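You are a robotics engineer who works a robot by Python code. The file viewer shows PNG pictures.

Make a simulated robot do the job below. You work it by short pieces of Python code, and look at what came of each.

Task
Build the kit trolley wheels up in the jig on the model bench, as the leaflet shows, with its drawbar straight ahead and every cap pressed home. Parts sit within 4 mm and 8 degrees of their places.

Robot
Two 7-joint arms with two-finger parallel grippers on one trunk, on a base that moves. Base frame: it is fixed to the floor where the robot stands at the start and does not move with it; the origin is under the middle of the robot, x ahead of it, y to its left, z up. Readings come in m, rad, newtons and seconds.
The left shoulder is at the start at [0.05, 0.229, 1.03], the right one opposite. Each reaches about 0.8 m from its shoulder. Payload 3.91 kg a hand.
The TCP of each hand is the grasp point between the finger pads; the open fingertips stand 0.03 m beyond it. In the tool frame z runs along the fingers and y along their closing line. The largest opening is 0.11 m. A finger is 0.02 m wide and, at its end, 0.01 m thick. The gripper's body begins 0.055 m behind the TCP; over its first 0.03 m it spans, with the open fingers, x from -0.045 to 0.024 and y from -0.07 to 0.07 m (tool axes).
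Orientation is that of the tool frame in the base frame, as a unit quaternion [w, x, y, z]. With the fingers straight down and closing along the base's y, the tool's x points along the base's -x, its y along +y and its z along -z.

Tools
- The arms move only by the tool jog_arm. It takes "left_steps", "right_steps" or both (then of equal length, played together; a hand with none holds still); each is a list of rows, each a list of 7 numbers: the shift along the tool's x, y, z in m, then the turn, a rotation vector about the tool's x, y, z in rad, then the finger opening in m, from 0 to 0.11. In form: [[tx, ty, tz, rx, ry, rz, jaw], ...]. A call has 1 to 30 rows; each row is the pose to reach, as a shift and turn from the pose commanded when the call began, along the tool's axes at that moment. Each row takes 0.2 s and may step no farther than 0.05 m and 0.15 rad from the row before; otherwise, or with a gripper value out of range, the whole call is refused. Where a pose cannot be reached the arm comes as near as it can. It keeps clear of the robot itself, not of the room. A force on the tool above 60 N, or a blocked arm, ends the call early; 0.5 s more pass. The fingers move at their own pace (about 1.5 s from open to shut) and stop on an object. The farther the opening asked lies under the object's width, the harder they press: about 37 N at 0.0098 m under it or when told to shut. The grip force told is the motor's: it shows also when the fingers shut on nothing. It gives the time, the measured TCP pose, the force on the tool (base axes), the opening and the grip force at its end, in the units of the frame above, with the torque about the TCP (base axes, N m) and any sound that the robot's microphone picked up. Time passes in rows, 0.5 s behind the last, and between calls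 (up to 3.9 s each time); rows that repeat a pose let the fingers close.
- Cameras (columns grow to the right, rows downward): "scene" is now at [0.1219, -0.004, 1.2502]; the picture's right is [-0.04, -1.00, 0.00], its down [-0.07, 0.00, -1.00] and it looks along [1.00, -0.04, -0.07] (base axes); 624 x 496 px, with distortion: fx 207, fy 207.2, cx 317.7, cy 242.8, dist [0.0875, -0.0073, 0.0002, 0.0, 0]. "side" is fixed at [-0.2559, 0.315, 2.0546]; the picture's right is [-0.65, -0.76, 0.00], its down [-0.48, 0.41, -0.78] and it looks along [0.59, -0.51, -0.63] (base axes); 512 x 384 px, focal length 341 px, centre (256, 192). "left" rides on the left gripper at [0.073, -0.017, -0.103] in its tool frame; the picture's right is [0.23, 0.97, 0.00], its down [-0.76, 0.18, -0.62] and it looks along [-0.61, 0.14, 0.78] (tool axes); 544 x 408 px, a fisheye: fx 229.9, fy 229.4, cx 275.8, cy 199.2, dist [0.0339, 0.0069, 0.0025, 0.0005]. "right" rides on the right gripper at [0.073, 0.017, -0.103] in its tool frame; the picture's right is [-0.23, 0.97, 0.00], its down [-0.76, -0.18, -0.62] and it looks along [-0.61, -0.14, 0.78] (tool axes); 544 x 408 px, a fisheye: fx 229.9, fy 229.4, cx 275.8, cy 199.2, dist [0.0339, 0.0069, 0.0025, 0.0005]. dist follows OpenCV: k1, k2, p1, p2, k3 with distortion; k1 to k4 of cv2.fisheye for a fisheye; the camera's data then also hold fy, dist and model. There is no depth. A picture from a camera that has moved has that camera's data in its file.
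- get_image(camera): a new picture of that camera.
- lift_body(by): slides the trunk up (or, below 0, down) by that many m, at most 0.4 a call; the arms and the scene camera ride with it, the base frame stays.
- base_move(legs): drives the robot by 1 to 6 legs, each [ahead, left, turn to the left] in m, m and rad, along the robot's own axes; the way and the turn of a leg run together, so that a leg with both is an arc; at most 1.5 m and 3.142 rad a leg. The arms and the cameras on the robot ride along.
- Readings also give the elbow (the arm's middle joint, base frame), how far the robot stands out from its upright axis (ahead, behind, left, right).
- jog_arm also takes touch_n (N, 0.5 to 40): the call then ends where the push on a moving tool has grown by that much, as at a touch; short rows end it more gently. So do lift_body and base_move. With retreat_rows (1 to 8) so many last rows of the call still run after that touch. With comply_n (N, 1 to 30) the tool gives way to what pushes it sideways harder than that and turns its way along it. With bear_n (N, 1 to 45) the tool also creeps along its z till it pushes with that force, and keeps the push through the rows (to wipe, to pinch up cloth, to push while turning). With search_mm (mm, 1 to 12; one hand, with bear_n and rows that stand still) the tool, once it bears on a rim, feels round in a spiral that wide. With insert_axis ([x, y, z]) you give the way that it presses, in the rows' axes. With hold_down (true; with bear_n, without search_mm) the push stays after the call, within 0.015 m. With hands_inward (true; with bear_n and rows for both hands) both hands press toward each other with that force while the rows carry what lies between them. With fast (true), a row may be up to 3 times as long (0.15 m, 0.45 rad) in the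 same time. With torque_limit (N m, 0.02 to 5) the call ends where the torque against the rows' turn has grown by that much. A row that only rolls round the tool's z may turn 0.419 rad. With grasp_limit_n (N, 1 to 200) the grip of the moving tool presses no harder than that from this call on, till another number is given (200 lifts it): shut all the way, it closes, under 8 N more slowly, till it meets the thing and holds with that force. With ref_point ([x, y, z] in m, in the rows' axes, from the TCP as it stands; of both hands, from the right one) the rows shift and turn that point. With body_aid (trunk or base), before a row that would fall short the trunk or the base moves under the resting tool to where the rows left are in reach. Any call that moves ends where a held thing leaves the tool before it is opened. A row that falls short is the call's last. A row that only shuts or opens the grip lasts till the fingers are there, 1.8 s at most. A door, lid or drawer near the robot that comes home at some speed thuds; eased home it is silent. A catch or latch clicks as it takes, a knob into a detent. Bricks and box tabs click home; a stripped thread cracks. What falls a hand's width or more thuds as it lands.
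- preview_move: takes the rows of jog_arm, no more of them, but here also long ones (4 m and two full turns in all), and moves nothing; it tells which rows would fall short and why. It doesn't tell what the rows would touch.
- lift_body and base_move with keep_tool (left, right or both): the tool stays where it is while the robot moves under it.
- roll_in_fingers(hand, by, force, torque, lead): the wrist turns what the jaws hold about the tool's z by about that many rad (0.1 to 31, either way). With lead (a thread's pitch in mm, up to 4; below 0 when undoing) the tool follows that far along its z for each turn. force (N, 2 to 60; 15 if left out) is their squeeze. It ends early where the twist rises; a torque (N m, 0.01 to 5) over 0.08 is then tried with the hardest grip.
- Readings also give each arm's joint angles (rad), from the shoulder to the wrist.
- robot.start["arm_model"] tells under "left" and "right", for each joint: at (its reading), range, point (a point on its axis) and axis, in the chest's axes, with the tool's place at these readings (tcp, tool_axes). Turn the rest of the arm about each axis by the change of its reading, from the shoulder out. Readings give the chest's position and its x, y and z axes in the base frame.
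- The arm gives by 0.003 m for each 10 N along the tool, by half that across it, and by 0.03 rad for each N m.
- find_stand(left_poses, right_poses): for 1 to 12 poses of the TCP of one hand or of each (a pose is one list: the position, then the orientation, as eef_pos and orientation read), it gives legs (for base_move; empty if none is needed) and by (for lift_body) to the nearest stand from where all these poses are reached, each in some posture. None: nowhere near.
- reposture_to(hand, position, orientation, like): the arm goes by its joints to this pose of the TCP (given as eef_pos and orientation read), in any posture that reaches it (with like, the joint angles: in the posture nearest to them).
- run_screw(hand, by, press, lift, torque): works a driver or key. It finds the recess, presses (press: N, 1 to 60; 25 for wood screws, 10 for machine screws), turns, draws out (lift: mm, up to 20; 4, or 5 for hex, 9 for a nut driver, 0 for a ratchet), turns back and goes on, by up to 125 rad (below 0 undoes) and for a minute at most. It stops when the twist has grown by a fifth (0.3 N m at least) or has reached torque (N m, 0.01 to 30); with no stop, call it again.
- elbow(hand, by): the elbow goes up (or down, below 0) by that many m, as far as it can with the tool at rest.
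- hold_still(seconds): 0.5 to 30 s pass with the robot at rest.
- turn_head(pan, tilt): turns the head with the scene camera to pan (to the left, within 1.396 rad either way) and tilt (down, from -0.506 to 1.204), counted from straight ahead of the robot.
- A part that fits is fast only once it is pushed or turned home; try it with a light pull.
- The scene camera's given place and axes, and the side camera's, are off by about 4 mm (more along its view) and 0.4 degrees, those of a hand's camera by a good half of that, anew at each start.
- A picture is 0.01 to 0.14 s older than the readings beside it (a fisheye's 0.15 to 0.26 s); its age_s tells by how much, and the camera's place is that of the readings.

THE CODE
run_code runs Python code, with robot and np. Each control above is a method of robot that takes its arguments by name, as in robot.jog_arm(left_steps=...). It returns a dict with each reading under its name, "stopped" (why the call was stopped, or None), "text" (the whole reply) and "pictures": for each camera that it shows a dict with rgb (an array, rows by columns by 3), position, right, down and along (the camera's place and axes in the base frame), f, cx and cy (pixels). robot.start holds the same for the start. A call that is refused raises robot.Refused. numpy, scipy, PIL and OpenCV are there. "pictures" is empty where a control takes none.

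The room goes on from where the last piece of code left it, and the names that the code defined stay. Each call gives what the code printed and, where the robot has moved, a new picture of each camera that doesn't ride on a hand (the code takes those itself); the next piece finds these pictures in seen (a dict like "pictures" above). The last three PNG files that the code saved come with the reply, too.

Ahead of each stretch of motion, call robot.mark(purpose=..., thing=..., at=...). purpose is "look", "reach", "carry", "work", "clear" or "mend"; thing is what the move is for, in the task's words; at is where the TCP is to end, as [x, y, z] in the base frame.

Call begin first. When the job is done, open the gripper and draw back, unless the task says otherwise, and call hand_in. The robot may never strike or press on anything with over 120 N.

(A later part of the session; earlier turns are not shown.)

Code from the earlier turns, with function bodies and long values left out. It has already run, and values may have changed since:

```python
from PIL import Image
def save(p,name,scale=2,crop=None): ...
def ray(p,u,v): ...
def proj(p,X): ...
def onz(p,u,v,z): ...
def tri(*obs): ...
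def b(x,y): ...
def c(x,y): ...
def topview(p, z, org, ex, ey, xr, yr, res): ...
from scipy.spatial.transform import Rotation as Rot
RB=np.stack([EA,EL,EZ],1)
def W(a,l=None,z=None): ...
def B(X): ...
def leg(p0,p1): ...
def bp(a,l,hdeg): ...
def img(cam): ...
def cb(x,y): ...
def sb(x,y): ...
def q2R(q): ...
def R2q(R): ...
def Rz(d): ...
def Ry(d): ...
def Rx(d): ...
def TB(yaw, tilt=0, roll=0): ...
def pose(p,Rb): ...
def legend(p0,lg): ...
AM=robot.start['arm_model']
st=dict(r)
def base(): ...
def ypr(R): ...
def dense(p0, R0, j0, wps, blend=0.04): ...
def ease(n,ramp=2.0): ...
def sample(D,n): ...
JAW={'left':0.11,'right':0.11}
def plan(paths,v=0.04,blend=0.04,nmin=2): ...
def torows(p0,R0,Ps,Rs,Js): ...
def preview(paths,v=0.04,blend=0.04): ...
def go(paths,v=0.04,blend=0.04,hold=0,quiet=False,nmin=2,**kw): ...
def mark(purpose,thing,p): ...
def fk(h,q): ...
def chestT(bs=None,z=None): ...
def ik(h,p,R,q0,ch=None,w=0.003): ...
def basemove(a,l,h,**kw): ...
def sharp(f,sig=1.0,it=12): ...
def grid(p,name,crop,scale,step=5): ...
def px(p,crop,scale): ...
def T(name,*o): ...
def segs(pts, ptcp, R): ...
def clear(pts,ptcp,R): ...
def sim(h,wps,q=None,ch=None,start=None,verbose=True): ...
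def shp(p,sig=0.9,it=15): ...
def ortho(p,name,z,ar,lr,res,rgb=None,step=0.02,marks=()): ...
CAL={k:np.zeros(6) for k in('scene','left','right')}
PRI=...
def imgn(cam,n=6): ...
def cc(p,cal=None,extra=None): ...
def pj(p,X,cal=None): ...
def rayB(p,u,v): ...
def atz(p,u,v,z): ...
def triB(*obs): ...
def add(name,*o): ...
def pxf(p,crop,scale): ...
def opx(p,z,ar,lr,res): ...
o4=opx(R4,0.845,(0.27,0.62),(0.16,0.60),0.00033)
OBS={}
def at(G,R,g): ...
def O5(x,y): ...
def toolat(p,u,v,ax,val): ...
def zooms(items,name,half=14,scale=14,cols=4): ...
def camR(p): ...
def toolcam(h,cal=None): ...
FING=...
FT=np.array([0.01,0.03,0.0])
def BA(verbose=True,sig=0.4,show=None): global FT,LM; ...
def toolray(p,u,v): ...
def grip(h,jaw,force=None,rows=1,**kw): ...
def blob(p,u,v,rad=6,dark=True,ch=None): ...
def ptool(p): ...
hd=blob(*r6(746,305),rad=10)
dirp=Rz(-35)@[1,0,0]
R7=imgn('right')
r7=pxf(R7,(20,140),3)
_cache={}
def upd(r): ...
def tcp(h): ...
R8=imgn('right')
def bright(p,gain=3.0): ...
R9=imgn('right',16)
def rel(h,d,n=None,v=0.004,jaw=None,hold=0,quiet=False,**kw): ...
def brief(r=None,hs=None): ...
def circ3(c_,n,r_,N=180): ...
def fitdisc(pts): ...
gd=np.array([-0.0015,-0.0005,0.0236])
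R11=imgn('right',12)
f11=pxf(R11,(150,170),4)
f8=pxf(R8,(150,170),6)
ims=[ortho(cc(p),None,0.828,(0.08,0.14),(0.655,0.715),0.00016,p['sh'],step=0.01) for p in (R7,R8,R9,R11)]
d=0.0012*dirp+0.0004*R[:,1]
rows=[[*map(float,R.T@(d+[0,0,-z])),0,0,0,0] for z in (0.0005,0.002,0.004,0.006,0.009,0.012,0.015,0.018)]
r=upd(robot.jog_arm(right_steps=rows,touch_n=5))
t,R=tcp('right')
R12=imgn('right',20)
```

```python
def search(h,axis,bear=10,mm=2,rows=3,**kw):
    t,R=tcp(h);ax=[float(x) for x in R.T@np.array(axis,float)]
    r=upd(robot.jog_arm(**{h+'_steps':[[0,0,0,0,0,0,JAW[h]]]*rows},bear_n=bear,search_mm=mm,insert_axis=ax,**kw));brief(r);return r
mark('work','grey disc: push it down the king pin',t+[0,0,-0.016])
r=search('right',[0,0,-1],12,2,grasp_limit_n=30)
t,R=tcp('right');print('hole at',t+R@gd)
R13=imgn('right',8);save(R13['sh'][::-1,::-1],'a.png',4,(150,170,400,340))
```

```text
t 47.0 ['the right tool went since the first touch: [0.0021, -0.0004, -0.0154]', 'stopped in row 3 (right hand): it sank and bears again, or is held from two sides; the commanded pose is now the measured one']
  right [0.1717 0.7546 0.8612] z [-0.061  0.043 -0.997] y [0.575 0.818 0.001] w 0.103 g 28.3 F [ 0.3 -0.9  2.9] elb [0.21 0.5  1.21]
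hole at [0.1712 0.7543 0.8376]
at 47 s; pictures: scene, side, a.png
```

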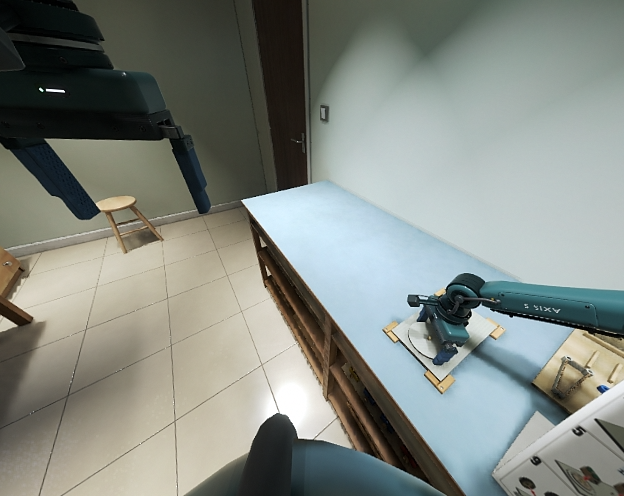

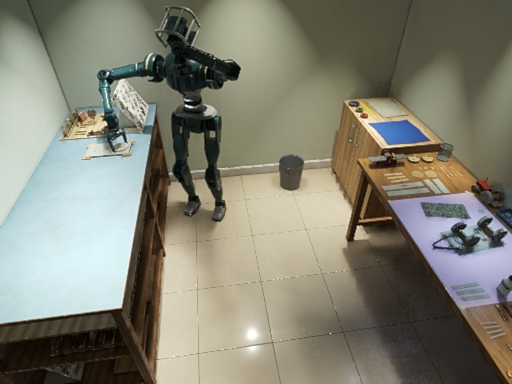

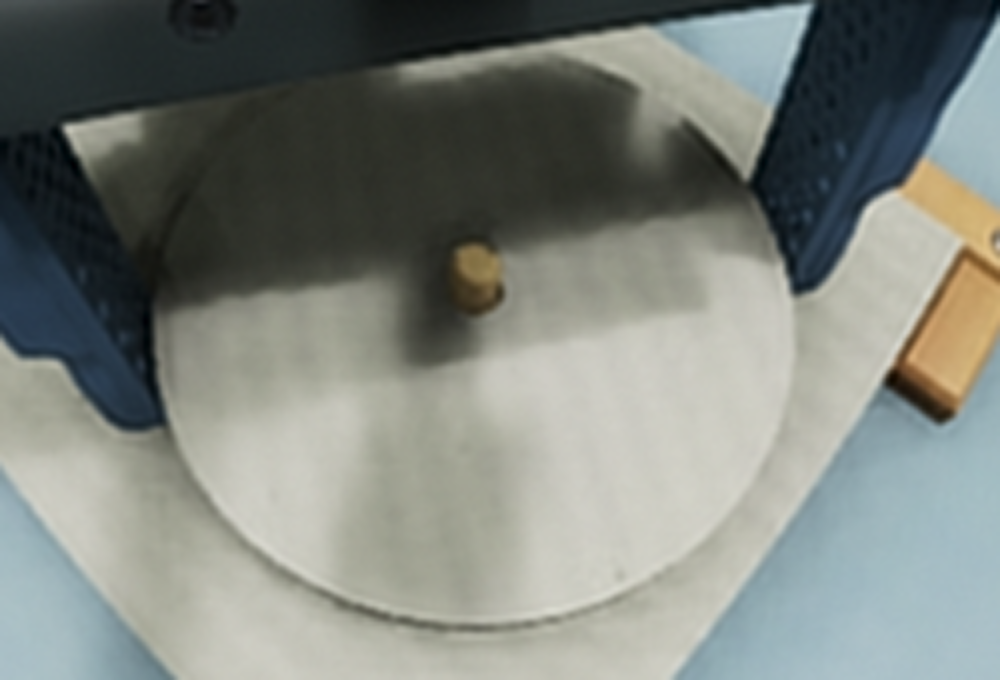

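```python
def tcp(h):
    if h not in _cache:
        p=img(h);p['cam']=h;t1,R1=ptool(p);t2=B(st[h+'_eef_pos']);R2_=RB.T@q2R(st[h+'_orientation'])
        _cache[h]=((t1+t2)/2,R1@Rot.from_rotvec(Rot.from_matrix(R1.T@R2_).as_rotvec()/2).as_matrix())
    return _cache[h]
_cache.clear()
def BA(verbose=True,sig=0.4,show=None):
    global LM,FT
    names=[n for n in OBS if len(OBS[n])>1];cams=list(CAL);pics={}
    for i,n in enumerate(names):
        for p,u,v in OBS[n]: pics.setdefault(id(p),(p,[]))[1].append((i,u,v))
    pl=[(p,np.array(o)) for p,o in pics.values()];nl=len(names);i1=21+3*nl
    x=np.r_[np.concatenate([CAL[c_] for c_ in cams]),FT,np.concatenate([triB(*OBS[n])[0] if n not in LM else LM[n] for n in names]),np.zeros(6*len(pl))]
    def fhead(x):
        cal={c_:x[6*i:6*i+6] for i,c_ in enumerate(cams)};ft=x[18:21]
        out=[cal[c_]/PRI[c_] for c_ in cams]+[(ft-[0.01,0.03,0])/[0.001,0.001,0.0005]]
        for h in FING:
            for (sx,sy,w),uv in FING[h]: out.append((proj(toolcam(h,cal),[sx*ft[0],sy*(w/2+ft[2]),ft[1]])[0]-uv)/0.5)
        X=x[21:i1].reshape(-1,3)
        for a_,b_ in VERT:
            if a_ in names and b_ in names: out.append((X[names.index(a_)]-X[names.index(b_)])[:2]/0.0002)
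        for grp in LEVEL:
            ii=[names.index(n) for n in grp if n in names];out.append((X[ii,2]-X[ii,2].mean())/0.0003)
        return np.concatenate(out)
    def fpic(x,k):
        p,o=pl[k];ci=cams.index(p['cam']);e=x[i1+6*k:i1+6*k+6];X=x[21:i1].reshape(-1,3)
        PS=np.r_[[0.0005]*3,[0.001]*3] if p['cam']=='scene' else np.r_[[0.0008]*3,[0.0035]*3]
        return np.r_[((proj(cc(p,{p['cam']:x[6*ci:6*ci+6]},e),W(X[o[:,0].astype(int)]))-o[:,1:])/sig).ravel(),e/PS]
    def nj(f,x,idx):
        r0=f(x);J=np.zeros((len(r0),len(x)))
        for i in idx:
            y=x.copy();y[i]+=1e-6;J[:,i]=(f(y)-r0)/1e-6
        return r0,J
    for it in range(6):
        rs=[nj(fhead,x,range(i1))]
        for k,(p,o) in enumerate(pl):
            ci=cams.index(p['cam']);idx=list(range(6*ci,6*ci+6))+list(range(i1+6*k,i1+6*k+6))+[21+3*int(i)+j for i in set(o[:,0]) for j in range(3)]
            rs.append(nj(lambda y:fpic(y,k),x,idx))
        r_=np.concatenate([a for a,_ in rs]);J=np.vstack([b_ for _,b_ in rs]);w=1/np.sqrt(np.maximum(1,np.abs(r_)/2))
        J=J*w[:,None];x=x-np.linalg.solve(J.T@J,J.T@(r_*w))
    sd=np.sqrt(np.diag(np.linalg.inv(J.T@J)));FT=x[18:21]
    for i,c_ in enumerate(cams):
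        CAL[c_]=x[6*i:6*i+6]
        if verbose and (show is None or c_=='right'): print(c_,(CAL[c_]*1000).round(1),'+-',(sd[6*i:6*i+6]*1000).round(1))
    LM={n:x[21+3*i:24+3*i] for i,n in enumerate(names)}
    for k,(p,o) in enumerate(pl): p['ex']=x[i1+6*k:i1+6*k+6]
    if verbose:
        for i,n in enumerate(names):
            if show is None or n in show: print('%-8s'%n,LM[n],(sd[21+3*i:24+3*i]*1000).round(1),[round(float(np.linalg.norm(proj(cc(p,None,p['ex']),W(LM[n]))[0]-[u,v])),1) for p,u,v in OBS[n]][-8:])
def ce(p): return cc(p,None,p.get('ex'))
def pj(p,X,cal=None): return proj(ce(p),W(np.atleast_2d(X)))
def rayB(p,u,v):
    o,d=ray(ce(p),u,v);return B(o),d@RB
def triB(*obs):
    X,e=tri(*[(ce(p),u,v) for p,u,v in obs]);return B(X),e
def ptoolx(p):
    # tool pose consistent with the fitted camera pose of this picture
    q=ce(p);tc=toolcam(p['cam']);R=RB.T@camR(q)@camR(tc).T;return B(q['position'])-R@tc['position'],R
VERT=[('kbase','ktop'),('rpR','rpRt')];LEVEL=[['pFL','pFR','pBL','pBR','kbase','rpL','rpR'],['sFL','sFR','sBL','sBR'],['pg1','pg2','pg3','pg4'],['sl1','sl2'],['red1','red2','red3','red4'],['b1','b3'],['w1','w2','w3','w4']]
for n in ('rpR','rpRt','rpL'): LM.pop(n,None)
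f13=pxf(R13,(150,170),4)
add('ktop',(R11,275.1,163.4),f13(478,263));add('sFR',f11(966,273),f8(1478,455));add('pFR',f11(922,267),f8(1410,456),f13(964,246))
BA()
Rw=TB(-96,0);gw=(0,0,0.0275);Gw=np.r_[LM['wood'][:2],0.8285]
t,R=tcp('right')
wps=[(t+[0,0,0.06],R,0.11),((0.38,0.55,0.99),TB(-70),0.085),(at(Gw+[0,0,0.07],Rw,gw),Rw,0.082),(at(Gw+[0,0,0.03],Rw,gw),Rw,0.082)]
sim('right',wps+[(at(Gw,Rw,gw),Rw)])
```

```text
scene [ 3.2  0.9  7.7 -4.3 -1.7 -1.2] +- [1.5 1.5 1.2 1.9 1.8 1.4]
left [0.8 0.5 0.7 0.9 3.4 0. ] +- [1.6 1.9 2.3 3.2 3.  3. ]
right [ 0.7  2.3 -0.2 -2.7 -0.8 -2.7] +- [0.4 0.7 1.1 2.9 2.4 1.8]
pFL      [0.1094 0.8314 0.8281] [1.  0.8 1.3] [0.5, 0.3, 0.5, 0.2, 0.2]
pFR      [0.1088 0.682  0.828 ] [0.6 0.6 1.2] [0.5, 0.5, 0.8, 0.2, 0.7, 0.7, 0.4, 0.3]
pBR      [0.3826 0.6819 0.8281] [1.1 0.8 1.3] [0.1, 0.1, 0.4, 0.2, 0.1]
sFL      [0.0984 0.8406 0.8248] [1.1 0.8 1.3] [0.3, 0.2, 0.1, 0.3]
sFR      [0.0996 0.6723 0.8248] [0.7 0.7 1.3] [0.3, 0.1, 0.0, 0.5, 0.6, 0.5, 0.7, 0.5]
sBR      [0.3927 0.673  0.8248] [1.1 0.8 1.3] [0.6, 0.2, 0.3, 0.2]
kbase    [0.1706 0.7559 0.8282] [0.6 0.5 1.3] [0.2, 0.2, 0.6, 0.3, 0.3]
disc     [0.4786 0.5093 0.8415] [1.2 0.7 1.6] [0.4, 0.3, 0.3, 0.2, 0.3, 0.2]
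sl1      [0.422  0.5565 0.8407] [0.9 0.6 1.4] [0.2, 0.3, 0.2, 0.1]
sl2      [0.4218 0.5225 0.8406] [0.9 0.6 1.4] [0.1, 0.1, 0.2, 0.2]
w1       [0.5609 0.519  0.8643] [1.7 0.7 1.5] [0.1, 0.3, 0.1, 0.1]
w2       [0.5606 0.4322 0.8643] [1.5 0.8 1.5] [0.2, 0.6, 0.3, 0.0, 0.1]
w3       [0.5605 0.345  0.8643] [1.6 1.1 1.5] [0.2, 0.0]
w4       [0.5608 0.2568 0.8643] [1.6 1.5 1.5] [0.4, 0.1, 0.2]
b1       [0.4058 0.4946 0.8366] [0.8 0.6 1.4] [0.2, 0.3, 0.4, 0.1, 0.3, 0.3]
wood     [0.4388 0.3609 0.8306] [1.  1.  1.4] [0.3, 0.4, 0.1, 0.2]
yel      [0.3326 0.4909 0.8356] [1.  0.8 1.6] [0.2, 0.1, 0.4]
red1     [0.3222 0.4424 0.8354] [1.  0.8 1.4] [0.4, 0.1]
red2     [0.5148 0.3539 0.8354] [1.3 1.  1.4] [0.2, 0.4, 0.3]
red3     [0.461  0.2705 0.8356] [1.2 1.3 1.4] [0.2, 0.2, 0.4]
b3       [0.4353 0.2954 0.8367] [1.1 1.2 1.4] [0.1, 0.2, 0.2]
red4     [0.3813 0.2708 0.8353] [1.1 1.3 1.4] [0.6, 0.5]
pg1      [0.4578 0.3859 0.8432] [1.  0.8 1.3] [0.3, 0.5, 0.3]
pg2      [0.4596 0.3597 0.8431] [1.  0.9 1.3] [0.1, 0.4, 0.4]
pg3      [0.4235 0.389  0.8432] [0.9 0.8 1.3] [0.2, 0.4, 0.4]
pg4      [0.4176 0.3636 0.8432] [0.9 0.9 1.3] [0.4, 0.9, 0.6]
sBL      [0.3915 0.8395 0.8248] [1.7 0.8 1.3] [0.1, 0.5, 0.9]
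pBL      [0.3811 0.8292 0.8281] [1.5 0.8 1.3] [0.4, 0.6, 0.4]
ktop     [0.1706 0.7558 0.8476] [0.6 0.5 1.4] [0.1, 0.4, 0.1, 0.9, 0.4, 0.3, 0.3]
rpL      [0.3321 0.7783 0.8282] [1.7 0.9 1.3] [0.2, 0.2, 0.3]
rpR      [0.3314 0.7344 0.8283] [1.2 0.7 1.3] [0.2, 0.4]
rpRt     [0.3313 0.7343 0.8392] [1.2 0.7 1.4] [0.5, 0.6]
right err 0.0002 {'leaf': 0.031, 'wall': 0.228, 'back': 0.167, 'bench': 0.076} q [ 0.95  1.43 -2.39  0.59 -0.18  0.91 -1.67] elb [0.2  0.42 1.22]
at 47 s; pictures: none, as the robot has not moved
```

```python
mark('clear','grey disc',t+[0,0,0.06])
r=upd(robot.jog_arm(right_steps=[[0,0,-0.0005,0,0,0,0.11]]*2));JAW['right']=0.11;brief(r)
mark('reach','brown turntable disc',at(Gw,Rw,gw))
wps[1]=((0.38,0.56,1.0),TB(-70),0.085)
go({'right':wps},blend=0.06)
R14=imgn('right');save(R14['sh'][::-1,::-1],'a.png',3,(20,140,524,408))
C14=imgn('scene',3);save(C14,'b.png',8,(378,282,512,400))
```

```text
t 47.7 
  right [0.1713 0.7545 0.8623] z [-0.061  0.044 -0.997] y [0.576 0.818 0.001] w 0.1099 g 0.1 F [0.8 0.2 2.7] elb [0.21 0.5  1.21]
t 51.6 
  right [0.44   0.3612 0.8844] z [-0.    -0.003 -1.   ] y [ 0.995 -0.1    0.   ] w 0.0825 g 0.0 F [-0.   0.6 -0.5] elb [0.19 0.39 1.24]
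at 52 s; pictures: scene, side, a.png, b.png
```

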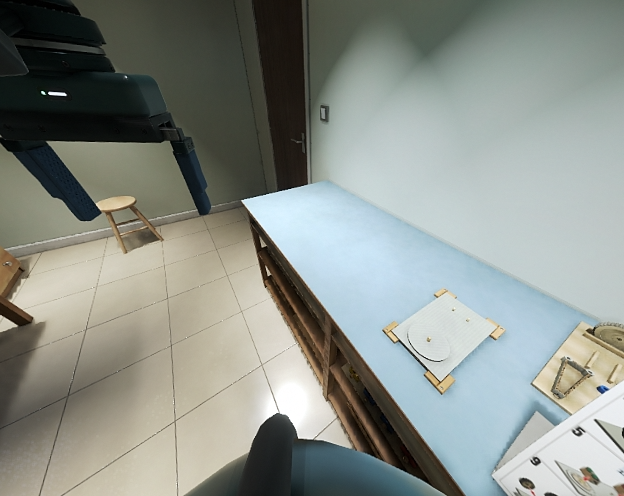

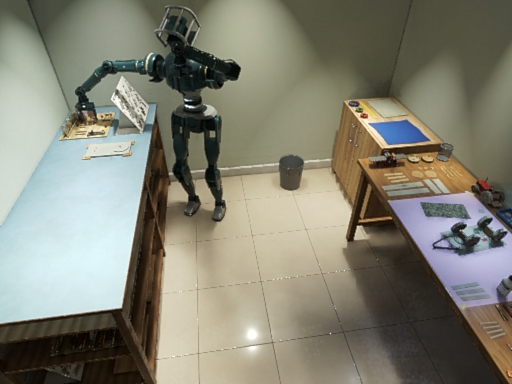

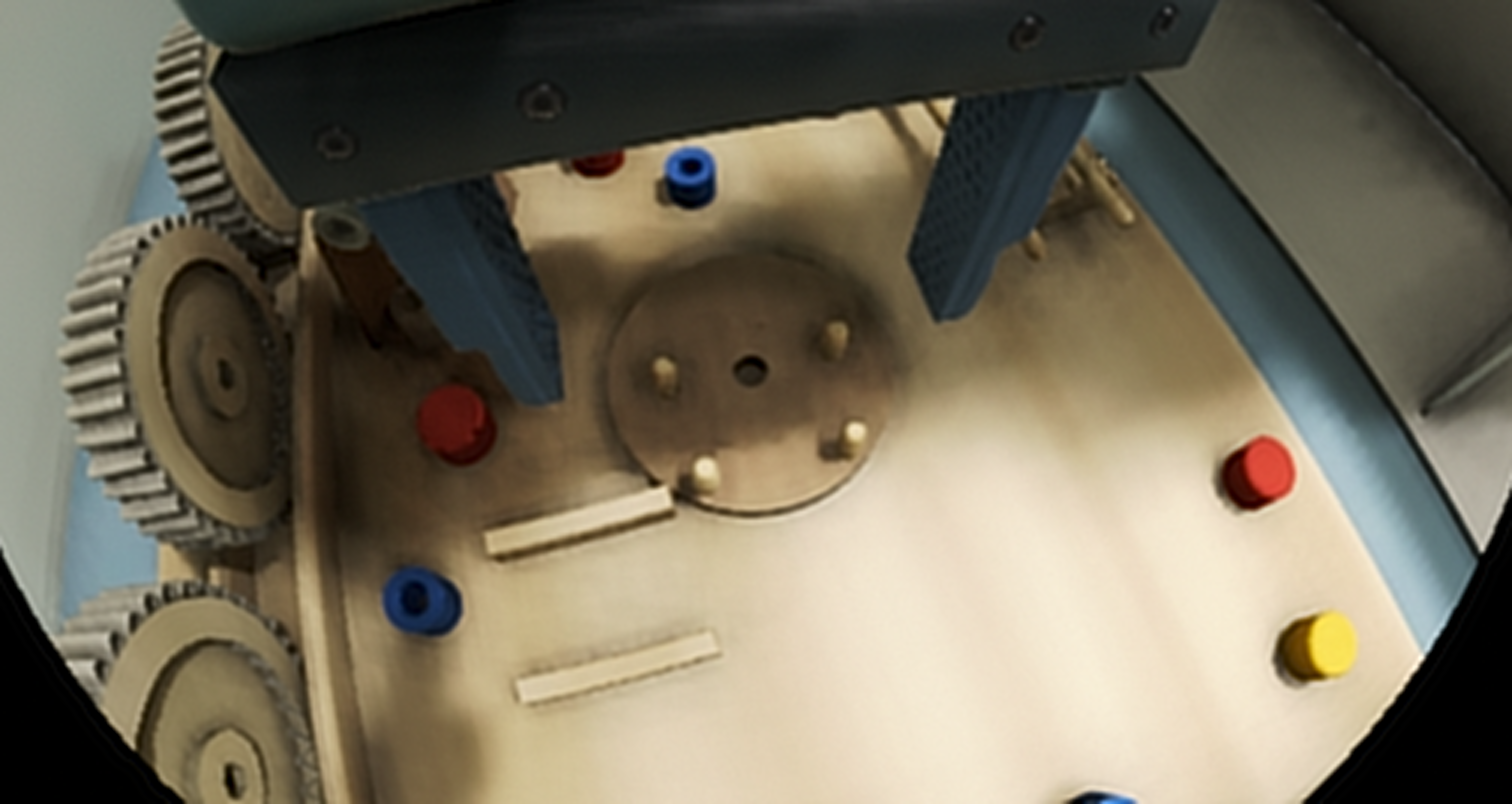

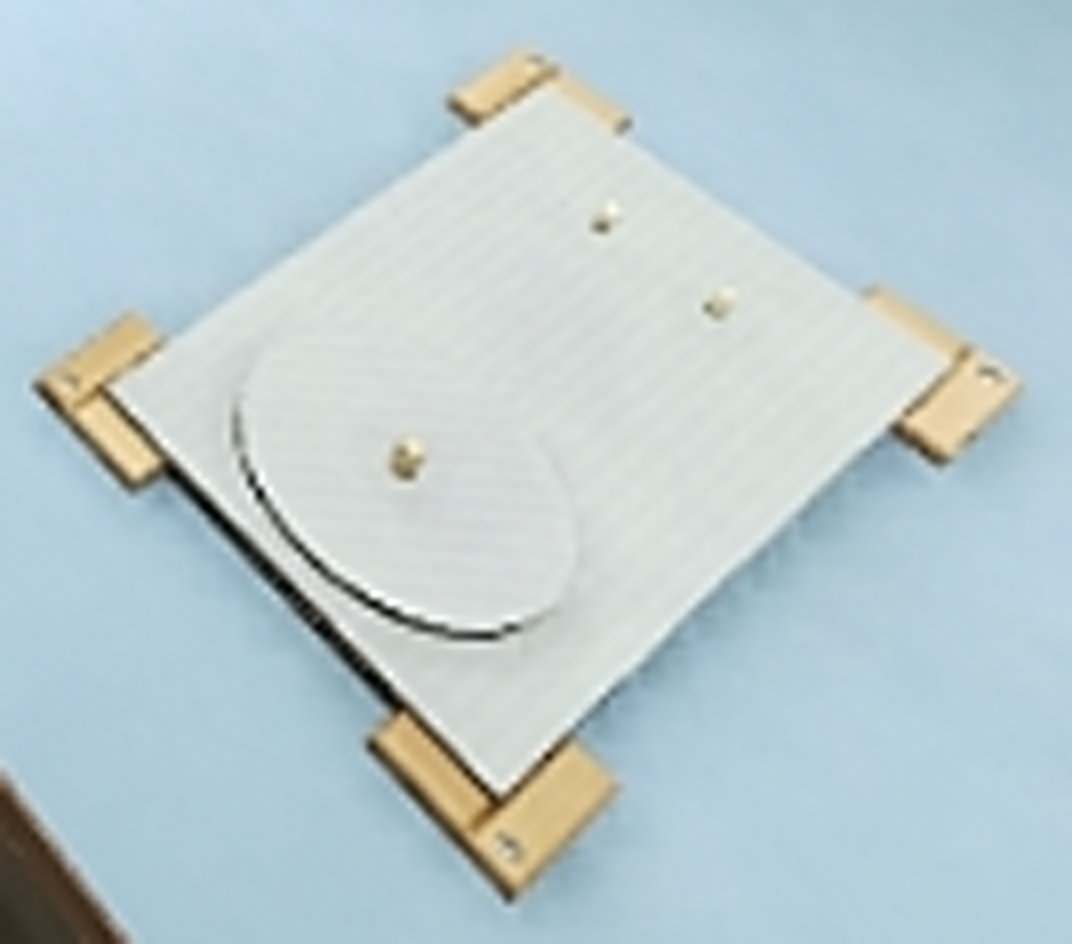

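```python
r14=pxf(R14,(20,140),3)
add('wood',blob(*r14(750,370),rad=9));add('pg1',r14(706,468));add('pg2',r14(663,365));add('pg3',r14(854,432));add('pg4',r14(838,329))
add('red2',r14(449,413));add('b3',r14(690,166));add('red1',r14(1267,465));add('yel',r14(1328,641));add('w3',r14(225,373));add('w2',r14(234,778))
add('b2',r14(415,598),o4(617,302));LEVEL[5].append('b2')
BA(show=['wood','pg1','pg2','pg3','pg4','red2','b2','b3','yel','red1','w2','w3','ktop'])
t,R=ptoolx(R14);print(t,tcp('right')[0])
d=np.r_[LM['wood'][:2]-t[:2],0];print(d)
def steps(h,ds,jaw=None,**kw):
    t,R=tcp(h);j=JAW[h] if jaw is None else jaw
    r=upd(robot.jog_arm(**{h+'_steps':[[*map(float,R.T@np.array(d,float)),0,0,0,j] for d in ds]},**kw));JAW[h]=j;brief(r);return r
r=steps('right',[d*min(1,z/0.01)+[0,0,-z] for z in (0.005,0.01,0.015,0.02,0.024,0.027,0.029,0.031,0.033)],touch_n=3)
```

```text
right [ 0.8  2.3 -0.8 -3.  -1.7 -2.6] +- [0.4 0.7 0.9 2.4 2.1 1.7]
w2       [0.5603 0.432  0.8643] [1.  0.7 1.3] [0.3, 0.5, 0.2, 0.3, 0.2, 0.1]
w3       [0.5603 0.3451 0.8644] [1.1 0.9 1.3] [0.2, 0.3, 0.1]
wood     [0.438  0.3615 0.8312] [0.7 0.7 1.2] [0.3, 0.5, 0.2, 0.2, 0.3]
yel      [0.3321 0.4907 0.8355] [0.7 0.6 1.3] [0.1, 0.3, 0.5, 0.3]
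red1     [0.3214 0.4423 0.8359] [0.8 0.6 1.2] [0.4, 0.3, 0.2]
red2     [0.5137 0.3538 0.8358] [0.8 0.8 1.2] [0.3, 0.3, 0.5, 0.5]
b3       [0.4344 0.296  0.8371] [0.7 1.  1.2] [0.1, 0.2, 0.2, 0.1]
pg1      [0.4569 0.3864 0.8435] [0.7 0.6 1.1] [0.3, 0.6, 0.2, 0.3]
pg2      [0.4589 0.3596 0.8433] [0.7 0.7 1.2] [0.2, 0.3, 0.5, 0.2]
pg3      [0.423  0.3892 0.8433] [0.6 0.6 1.1] [0.3, 0.6, 0.1, 0.6]
pg4      [0.4168 0.3639 0.8435] [0.6 0.7 1.1] [0.3, 1.0, 0.4, 0.2]
ktop     [0.1704 0.756  0.8477] [0.6 0.5 1.3] [0.1, 0.4, 0.1, 1.0, 0.4, 0.3, 0.3]
b2       [0.5281 0.397  0.8371] [0.9 0.7 1.3] [0.2, 0.6]
[0.4395 0.3615 0.8847] [0.44   0.3612 0.8844]
[-0.0016  0.      0.    ]
t 53.8 ["stopped in row 8 (right hand): the force on the tool changed by as much as was asked; the commanded pose now lies on the row's line, as far along as the tool got"]
  right [0.4368 0.361  0.8585] z [-0. -0. -1.] y [ 0.995 -0.1    0.   ] w 0.0825 g 0.0 F [ 0.   0.  -0.2] elb [0.19 0.41 1.22]
at 54 s; pictures: scene, side
```

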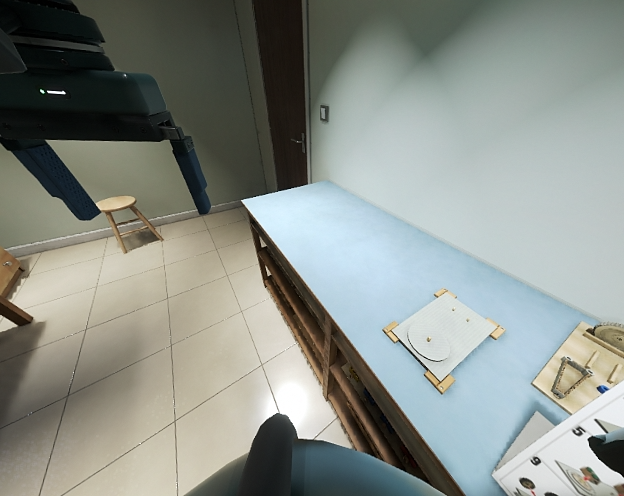

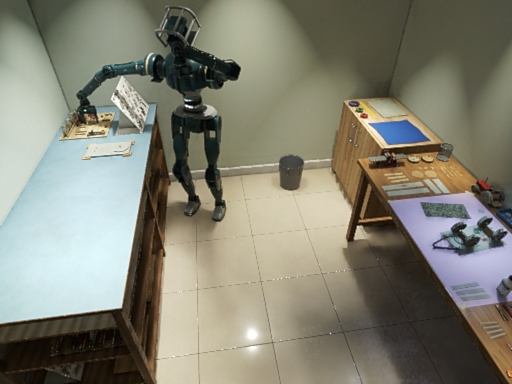

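```python
grip('right',0.0,25)
R15=imgn('right');save(R15['sh'][::-1,::-1],'a.png',3,(20,140,524,408))
```

```text
t 55.1 
  right [0.4376 0.3618 0.8583] z [ 0.001 -0.001 -1.   ] y [ 0.994 -0.11   0.001] w 0.0708 g 20.6 F [-0.1 -0.6  1. ] elb [0.19 0.41 1.22]
at 55 s; pictures: scene, side, a.png
```

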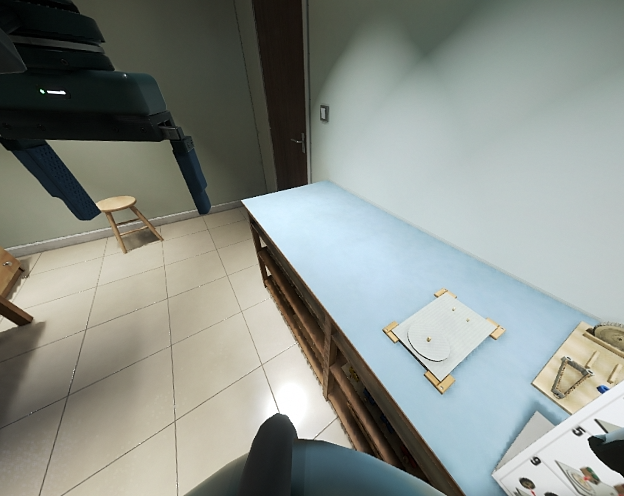

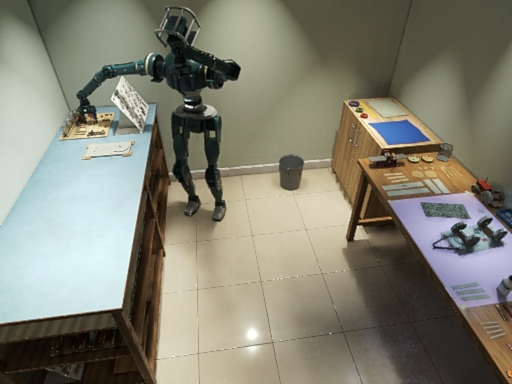

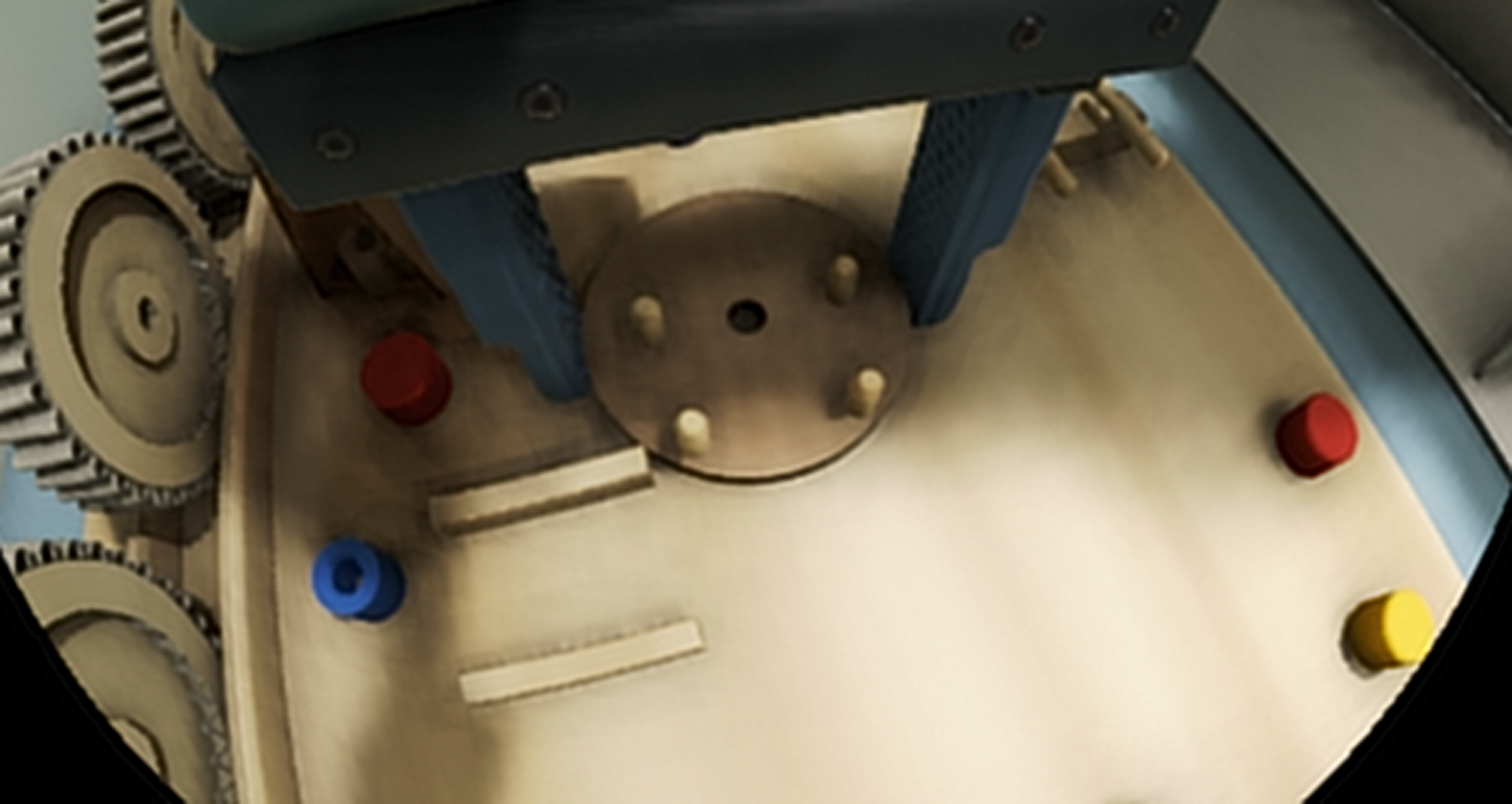

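```python
r15=pxf(R15,(20,140),3)
add('red2',r15(396,365));add('red1',r15(1328,425));add('yel',r15(1405,624));add('w3',r15(147,315));add('b2',r15(347,577))
hw=blob(*r15(747,316),rad=10);add('wood',hw)
BA(show=['wood','w3'])
t,R=ptoolx(R15);gw=R.T@(atz(*hw,LM['wood'][2])-t);print(t,gw)
tc=toolcam('right')
rim=[r15(*xy) for xy in [(745,190),(640,222),(592,290),(587,360),(640,440),(740,478),(830,455),(895,390),(912,330),(880,250),(820,205)]]
def fitcirc(pts,z):
    X=np.array([toolat(*o,2,z) for o in pts]);A=np.c_[2*X[:,:2],np.ones(len(X))];s=np.linalg.lstsq(A,(X[:,:2]**2).sum(1),rcond=None)[0]
    return s[:2],2*np.sqrt(s[2]+s[:2]@s[:2])
print(fitcirc(rim,gw[2]))
pegsT={n:toolat(*r15(*xy),2,gw[2]-0.012) for n,xy in dict(pg1=(691,421),pg2=(644,307),pg3=(870,381),pg4=(846,266)).items()};print(pegsT)
KP=np.r_[LM['ktop'][:2],0.848]
Rp=TB(0,0);t,R=tcp('right')
hov=at(KP+[0.04,0,0.03],Rp,gw)
wps=[(t+[0,-0.002,0.02],R,0),(t+[-0.01,0.01,0.08],R,0),((0.37,0.58,0.99),TB(-60),0),(hov+[0.04,-0.02,0.04],TB(-5),0),(hov,Rp,0)]
sim('right',wps+[(at(KP,Rp,gw),Rp)])
mark('carry','brown turntable disc onto the king pin',at([*KP[:2],0.838],Rp,gw))
go({'right':wps},blend=0.05)
R16=imgn('right');save(R16['sh'][::-1,::-1],'a.png',3,(20,140,524,408))
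```

```text
right [ 0.9  2.2 -0.7 -3.2 -1.9 -3.1] +- [0.4 0.7 0.9 2.4 2.1 1.7]
w3       [0.5601 0.3451 0.8644] [1.  0.9 1.2] [0.2, 0.2, 0.3, 0.2]
wood     [0.4376 0.3618 0.8317] [0.5 0.6 1.1] [0.3, 0.6, 0.2, 0.2, 0.3, 0.4]
[0.4377 0.3618 0.8572] [ 0.0001 -0.0003  0.0255]
(array([ 0.0001, -0.0004]), np.float64(0.07129832829769411))
{'pg1': array([0.0259, 0.0162, 0.0135]), 'pg2': array([0.0002, 0.0208, 0.0135]), 'pg3': array([ 0.0259, -0.0179,  0.0135]), 'pg4': array([-0.0001, -0.0214,  0.0135])}
right err 0.0001 {'leaf': 0.018, 'wall': 0.237, 'back': 0.169, 'bench': 0.086} q [ 0.95  1.21 -1.46  1.77 -1.89  1.15 -1.38] elb [0.2  0.49 1.19]
t 59.3 
  right [0.2069 0.7536 0.9026] z [-0.003 -0.001 -1.   ] y [-0.003  1.    -0.001] w 0.0708 g 20.1 F [-0.1 -0.1 -0.5] elb [0.21 0.48 1.2 ]
at 59 s; pictures: scene, side, a.png
```

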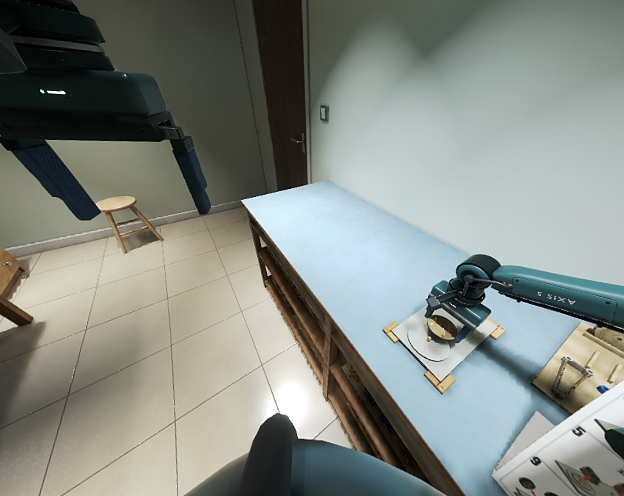

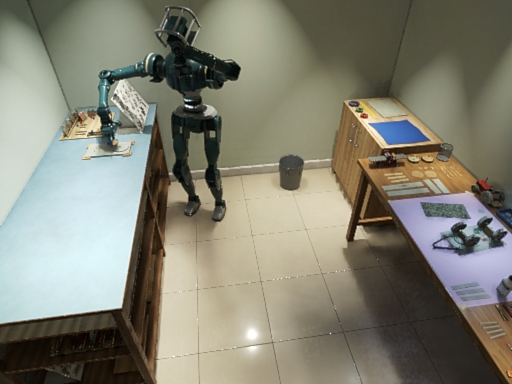

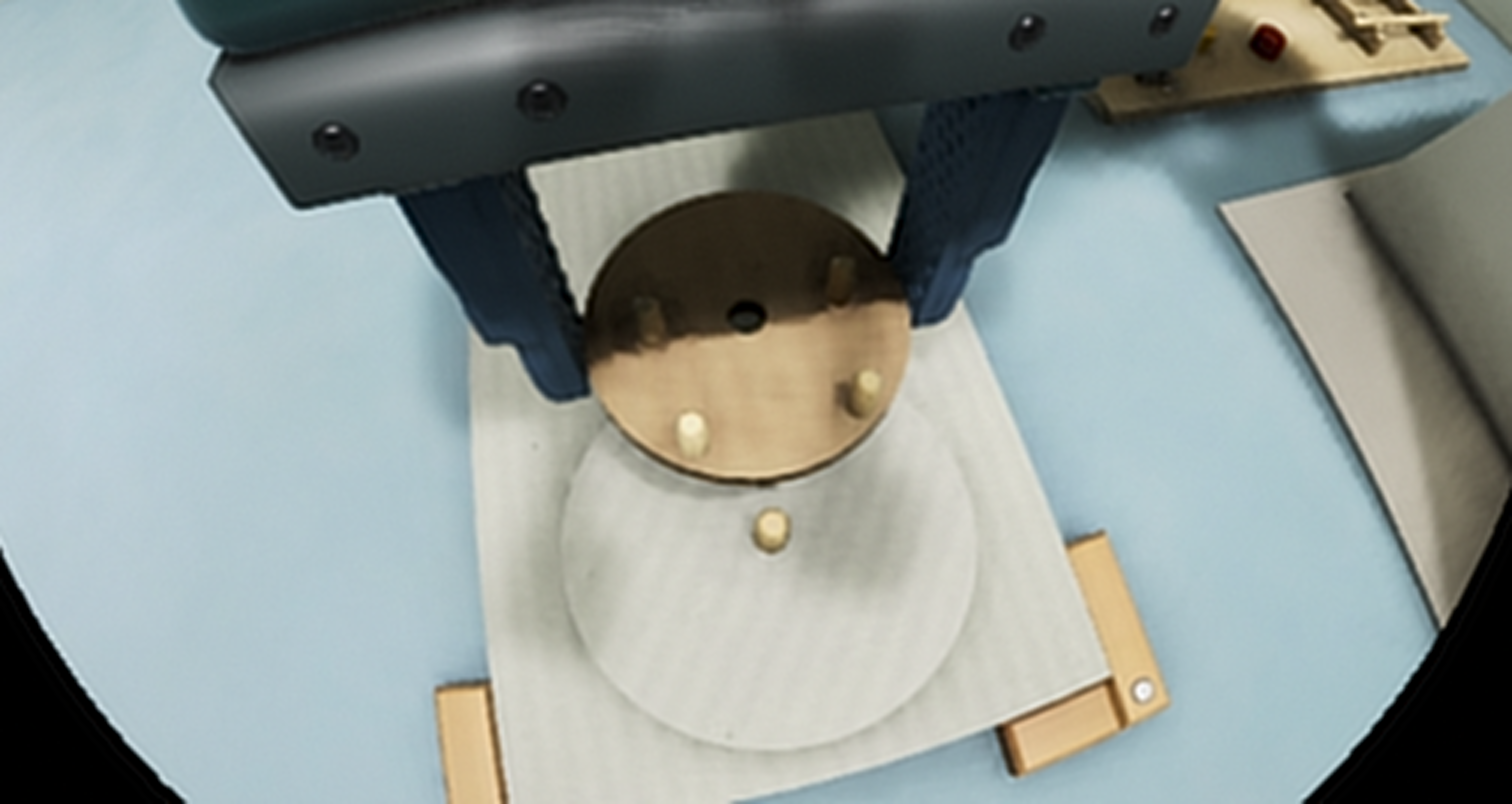

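```python
r16=pxf(R16,(20,140),3)
add('ktop',r16(772,522));add('sFR',r16(1142,691));add('pFR',r16(1110,676));add('red1',r16(1271,34))
BA(show=['ktop','sFR','pFR'])
t,R=ptoolx(R16);hole=t+R@gw;kp=atz(*r16(772,522),LM['ktop'][2]);print(hole,kp,tcp('right')[0]+R@gw)
d=kp-hole;d[2]+=0.0047+0.004;print(d)
f_=[0.15,0.45,0.8,1,1];fz=[0.1,0.3,0.55,0.8,1]
r=steps('right',[d*[a_,a_,b_] for a_,b_ in zip(f_,fz)])
R17=imgn('right',10);zooms([(bright(R17,1.6),*hw[1:])],'a.png',half=12,scale=26);print(pj(R17,kp))
```

```text
right [ 0.8  2.4 -0.7 -2.8 -1.2 -2.9] +- [0.4 0.6 0.9 2.2 2.  1.6]
pFR      [0.108  0.6822 0.8285] [0.5 0.6 1.1] [0.6, 0.8, 0.3, 0.9, 0.7, 0.3, 0.3, 0.6]
sFR      [0.0991 0.6726 0.8252] [0.5 0.6 1.2] [0.2, 0.1, 0.5, 0.6, 0.7, 0.7, 0.4, 0.6]
ktop     [0.17  0.756 0.848] [0.6 0.5 1.3] [0.1, 0.4, 0.1, 0.9, 0.4, 0.3, 0.3, 0.2]
[0.2086 0.7532 0.8768] [0.1699 0.7559 0.848 ] [0.2068 0.7533 0.8771]
[-0.0387  0.0027 -0.0201]
t 60.6 
  right [0.1684 0.7586 0.8849] z [-0.005 -0.    -1.   ] y [-0.002  1.    -0.   ] w 0.0708 g 20.3 F [-0.4 -0.7  0.2] elb [0.21 0.48 1.2 ]
[[271.7836 157.1449]]
at 61 s; pictures: scene, side, a.png
```

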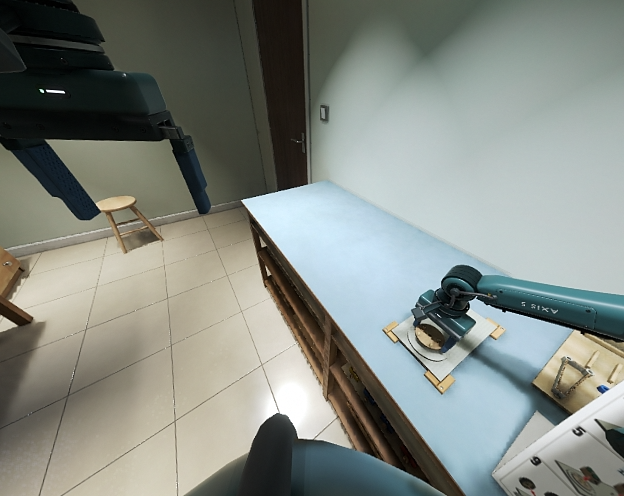

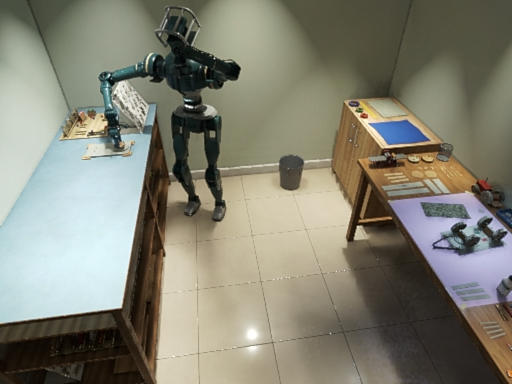

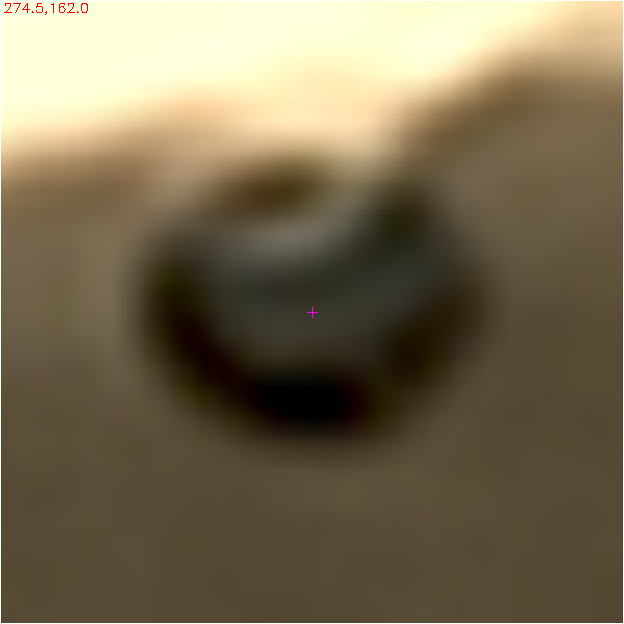

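```python
r=steps('right',[[-0.0003,-0.0009,-z] for z in (0.002,0.004,0.006,0.008,0.011,0.014,0.017,0.019,0.021,0.023)],touch_n=4)
t,R=tcp('right');print('hole',t+R@gw)
if (t+R@gw)[2]>0.845:
    r=search('right',[0,0,-1],10,2);t,R=tcp('right');print('hole',t+R@gw)
R18=imgn('right');save(R18['sh'][::-1,::-1],'a.png',3,(20,140,524,408))
```

```text
t 62.9 ["stopped in row 9 (right hand): the force on the tool changed by as much as was asked; the commanded pose now lies on the row's line, as far along as the tool got"]
  right [0.1696 0.7564 0.8674] z [-0.004  0.001 -1.   ] y [-0.002  1.     0.001] w 0.0708 g 20.2 F [ 0.6 -0.9  0.6] elb [0.2  0.49 1.19]
hole [0.1694 0.7562 0.8419]
at 63 s; pictures: scene, side, a.png
```

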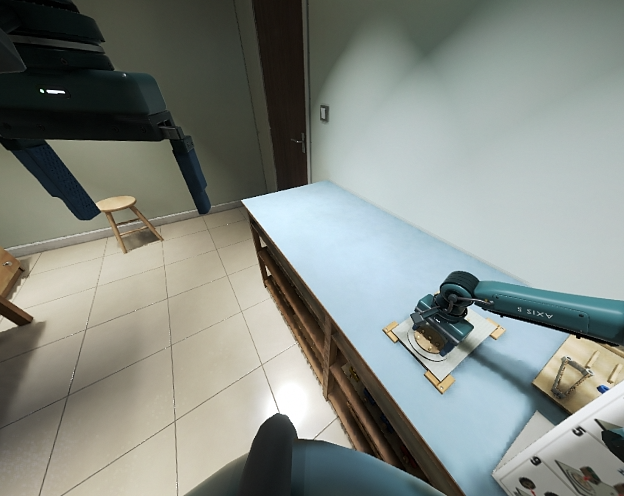

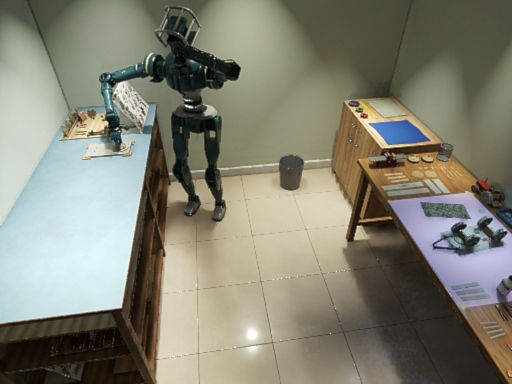

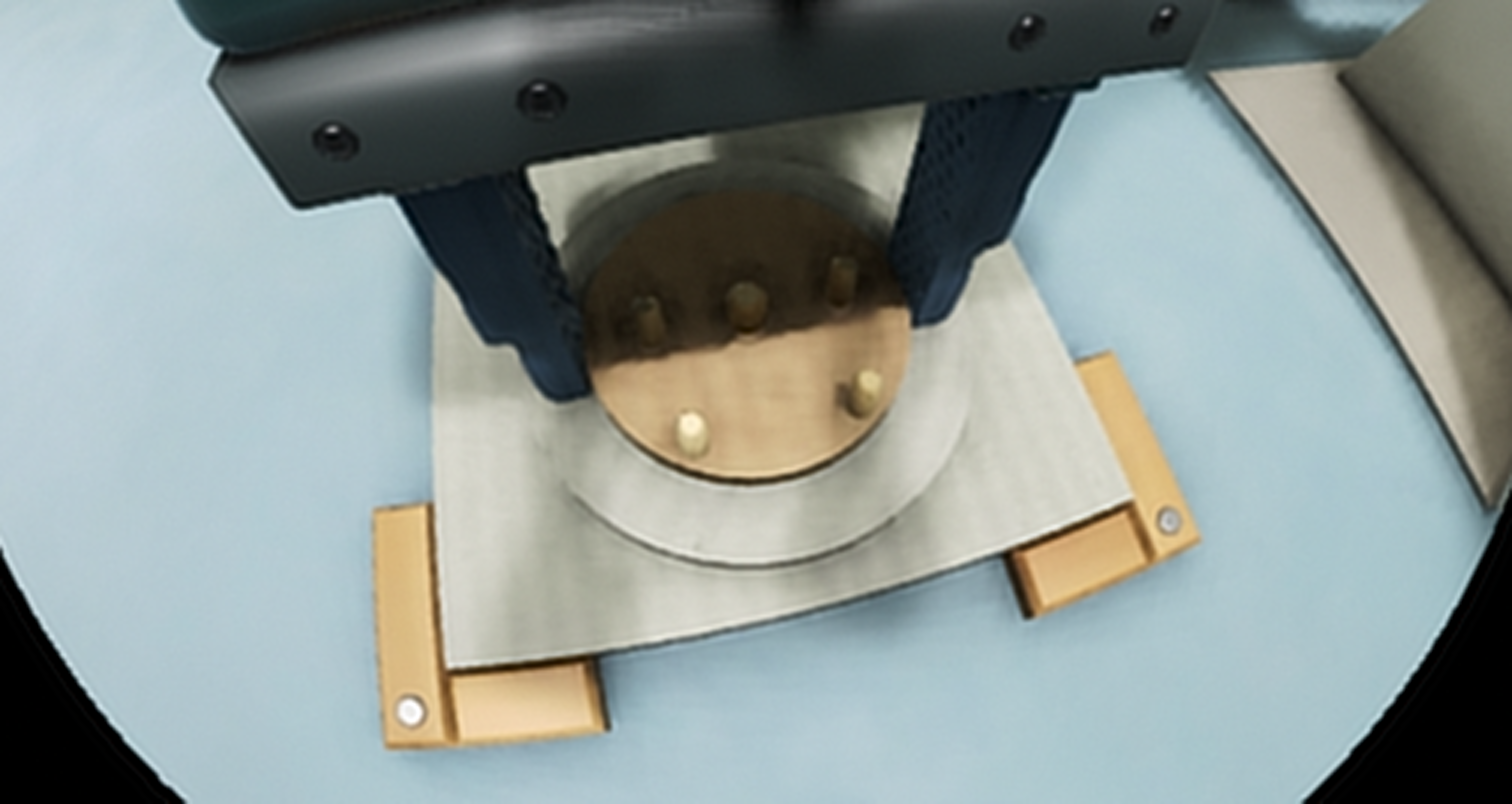

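```python
r18=pxf(R18,(20,140),3)
add('sFL',r18(410,711));add('sFR',r18(1168,520));add('pFL',r18(447,667));add('pFR',r18(1134,499));add('ktop',r18(745,297))
BA(show=['ktop','sFL','pFL','yel'])
def sim(h,wps,q=None,ch=None,start=None,verbose=True):
    global SIM
    q=np.array(st[h+'_joint angles']) if q is None else q
    p0,R0=start or tcp(h);D=dense(p0,R0,0.1,[(p,R,0.1) for p,R,*_ in wps]);n=int(len(D[0])/30)+3
    mn={};emax=0;lo,hi=np.array(AM[h]['range']).T;mg=9
    for p,R,j in zip(*sample(D,n)):
        q,e,pts=ik(h,p,R,q,ch);c_=clear(pts,p,R);emax=max(emax,e);mg=min(mg,np.minimum(q-lo,hi-q).min())
        for k in c_: mn[k]=min(mn.get(k,9),float(c_[k]))
    if verbose: print(h,'err %.4f'%emax,mn,'margin %.2f'%mg,'q',q.round(2),'elb',pts[3].round(2))
    SIM=dict(mn,err=emax,margin=mg,ok=emax<0.002 and min(mn.values())>=0.02)
    return q
def safe(h,wps,extra=(),**kw):
    sim(h,list(wps)+list(extra))
    if not SIM['ok']: raise RuntimeError('path not clear')
    return go({h:wps},**kw)
def release(h,jaw,back=0.0005,rows=2):
    r=upd(robot.jog_arm(**{h+'_steps':[[0,0,-back,0,0,0,jaw]]*rows}));JAW[h]=jaw;brief(r);return r
t,R=tcp('right')
Ry_=TB(-80,0);gy=np.array([0,0,0.0225]);Gy=LM['yel'].copy()
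wps=[(t+[0,0,0.05],R,0.08),((0.28,0.64,1.01),TB(-40),0.06),(at(Gy+[0,0,0.09],Ry_,gy),Ry_,0.04),(at(Gy+[0,0,0.025],Ry_,gy),Ry_,0.034)]
sim('right',wps+[(at(Gy,Ry_,gy),Ry_)])
if SIM['ok']:
    mark('clear','brown turntable disc',t+[0,0,0.05]);release('right',0.08)
    mark('reach','yellow cap',at(Gy,Ry_,gy));go({'right':wps},blend=0.06)
    R19=imgn('right');save(R19['sh'][::-1,::-1],'a.png',3,(20,140,524,408))
```

```text
right [ 0.7  2.3 -0.7 -3.1 -1.  -2.7] +- [0.4 0.6 0.9 2.2 2.  1.6]
pFL      [0.1083 0.8309 0.8287] [0.6 0.6 1.2] [0.5, 0.2, 0.7, 0.4, 0.3, 0.2]
sFL      [0.0996 0.8414 0.8249] [0.6 0.6 1.2] [0.2, 0.3, 0.4, 0.8, 0.3]
yel      [0.3322 0.4909 0.8357] [0.7 0.6 1.2] [0.2, 0.1, 0.5, 0.4, 0.2]
ktop     [0.17   0.756  0.8479] [0.5 0.4 1.2] [0.3, 0.1, 0.9, 0.4, 0.3, 0.4, 0.2, 0.4]
right err 0.0000 {'leaf': 0.02, 'wall': 0.217, 'back': 0.272, 'bench': 0.078} margin 0.63 q [ 0.96  1.7  -1.83  1.46 -1.33  0.72 -0.95] elb [0.18 0.36 1.27]
t 63.7 
  right [0.1689 0.7563 0.8683] z [-0.004 -0.002 -1.   ] y [-0.008  1.    -0.002] w 0.08 g 0.1 F [1.  0.6 0.7] elb [0.2  0.49 1.19]
t 67.3 
  right [0.3326 0.4899 0.8808] z [-0.001  0.005 -1.   ] y [0.985 0.172 0.   ] w 0.0346 g 0.0 F [-0.7  0.5 -0.3] elb [0.17 0.35 1.28]
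at 67 s; pictures: scene, side, a.png
```

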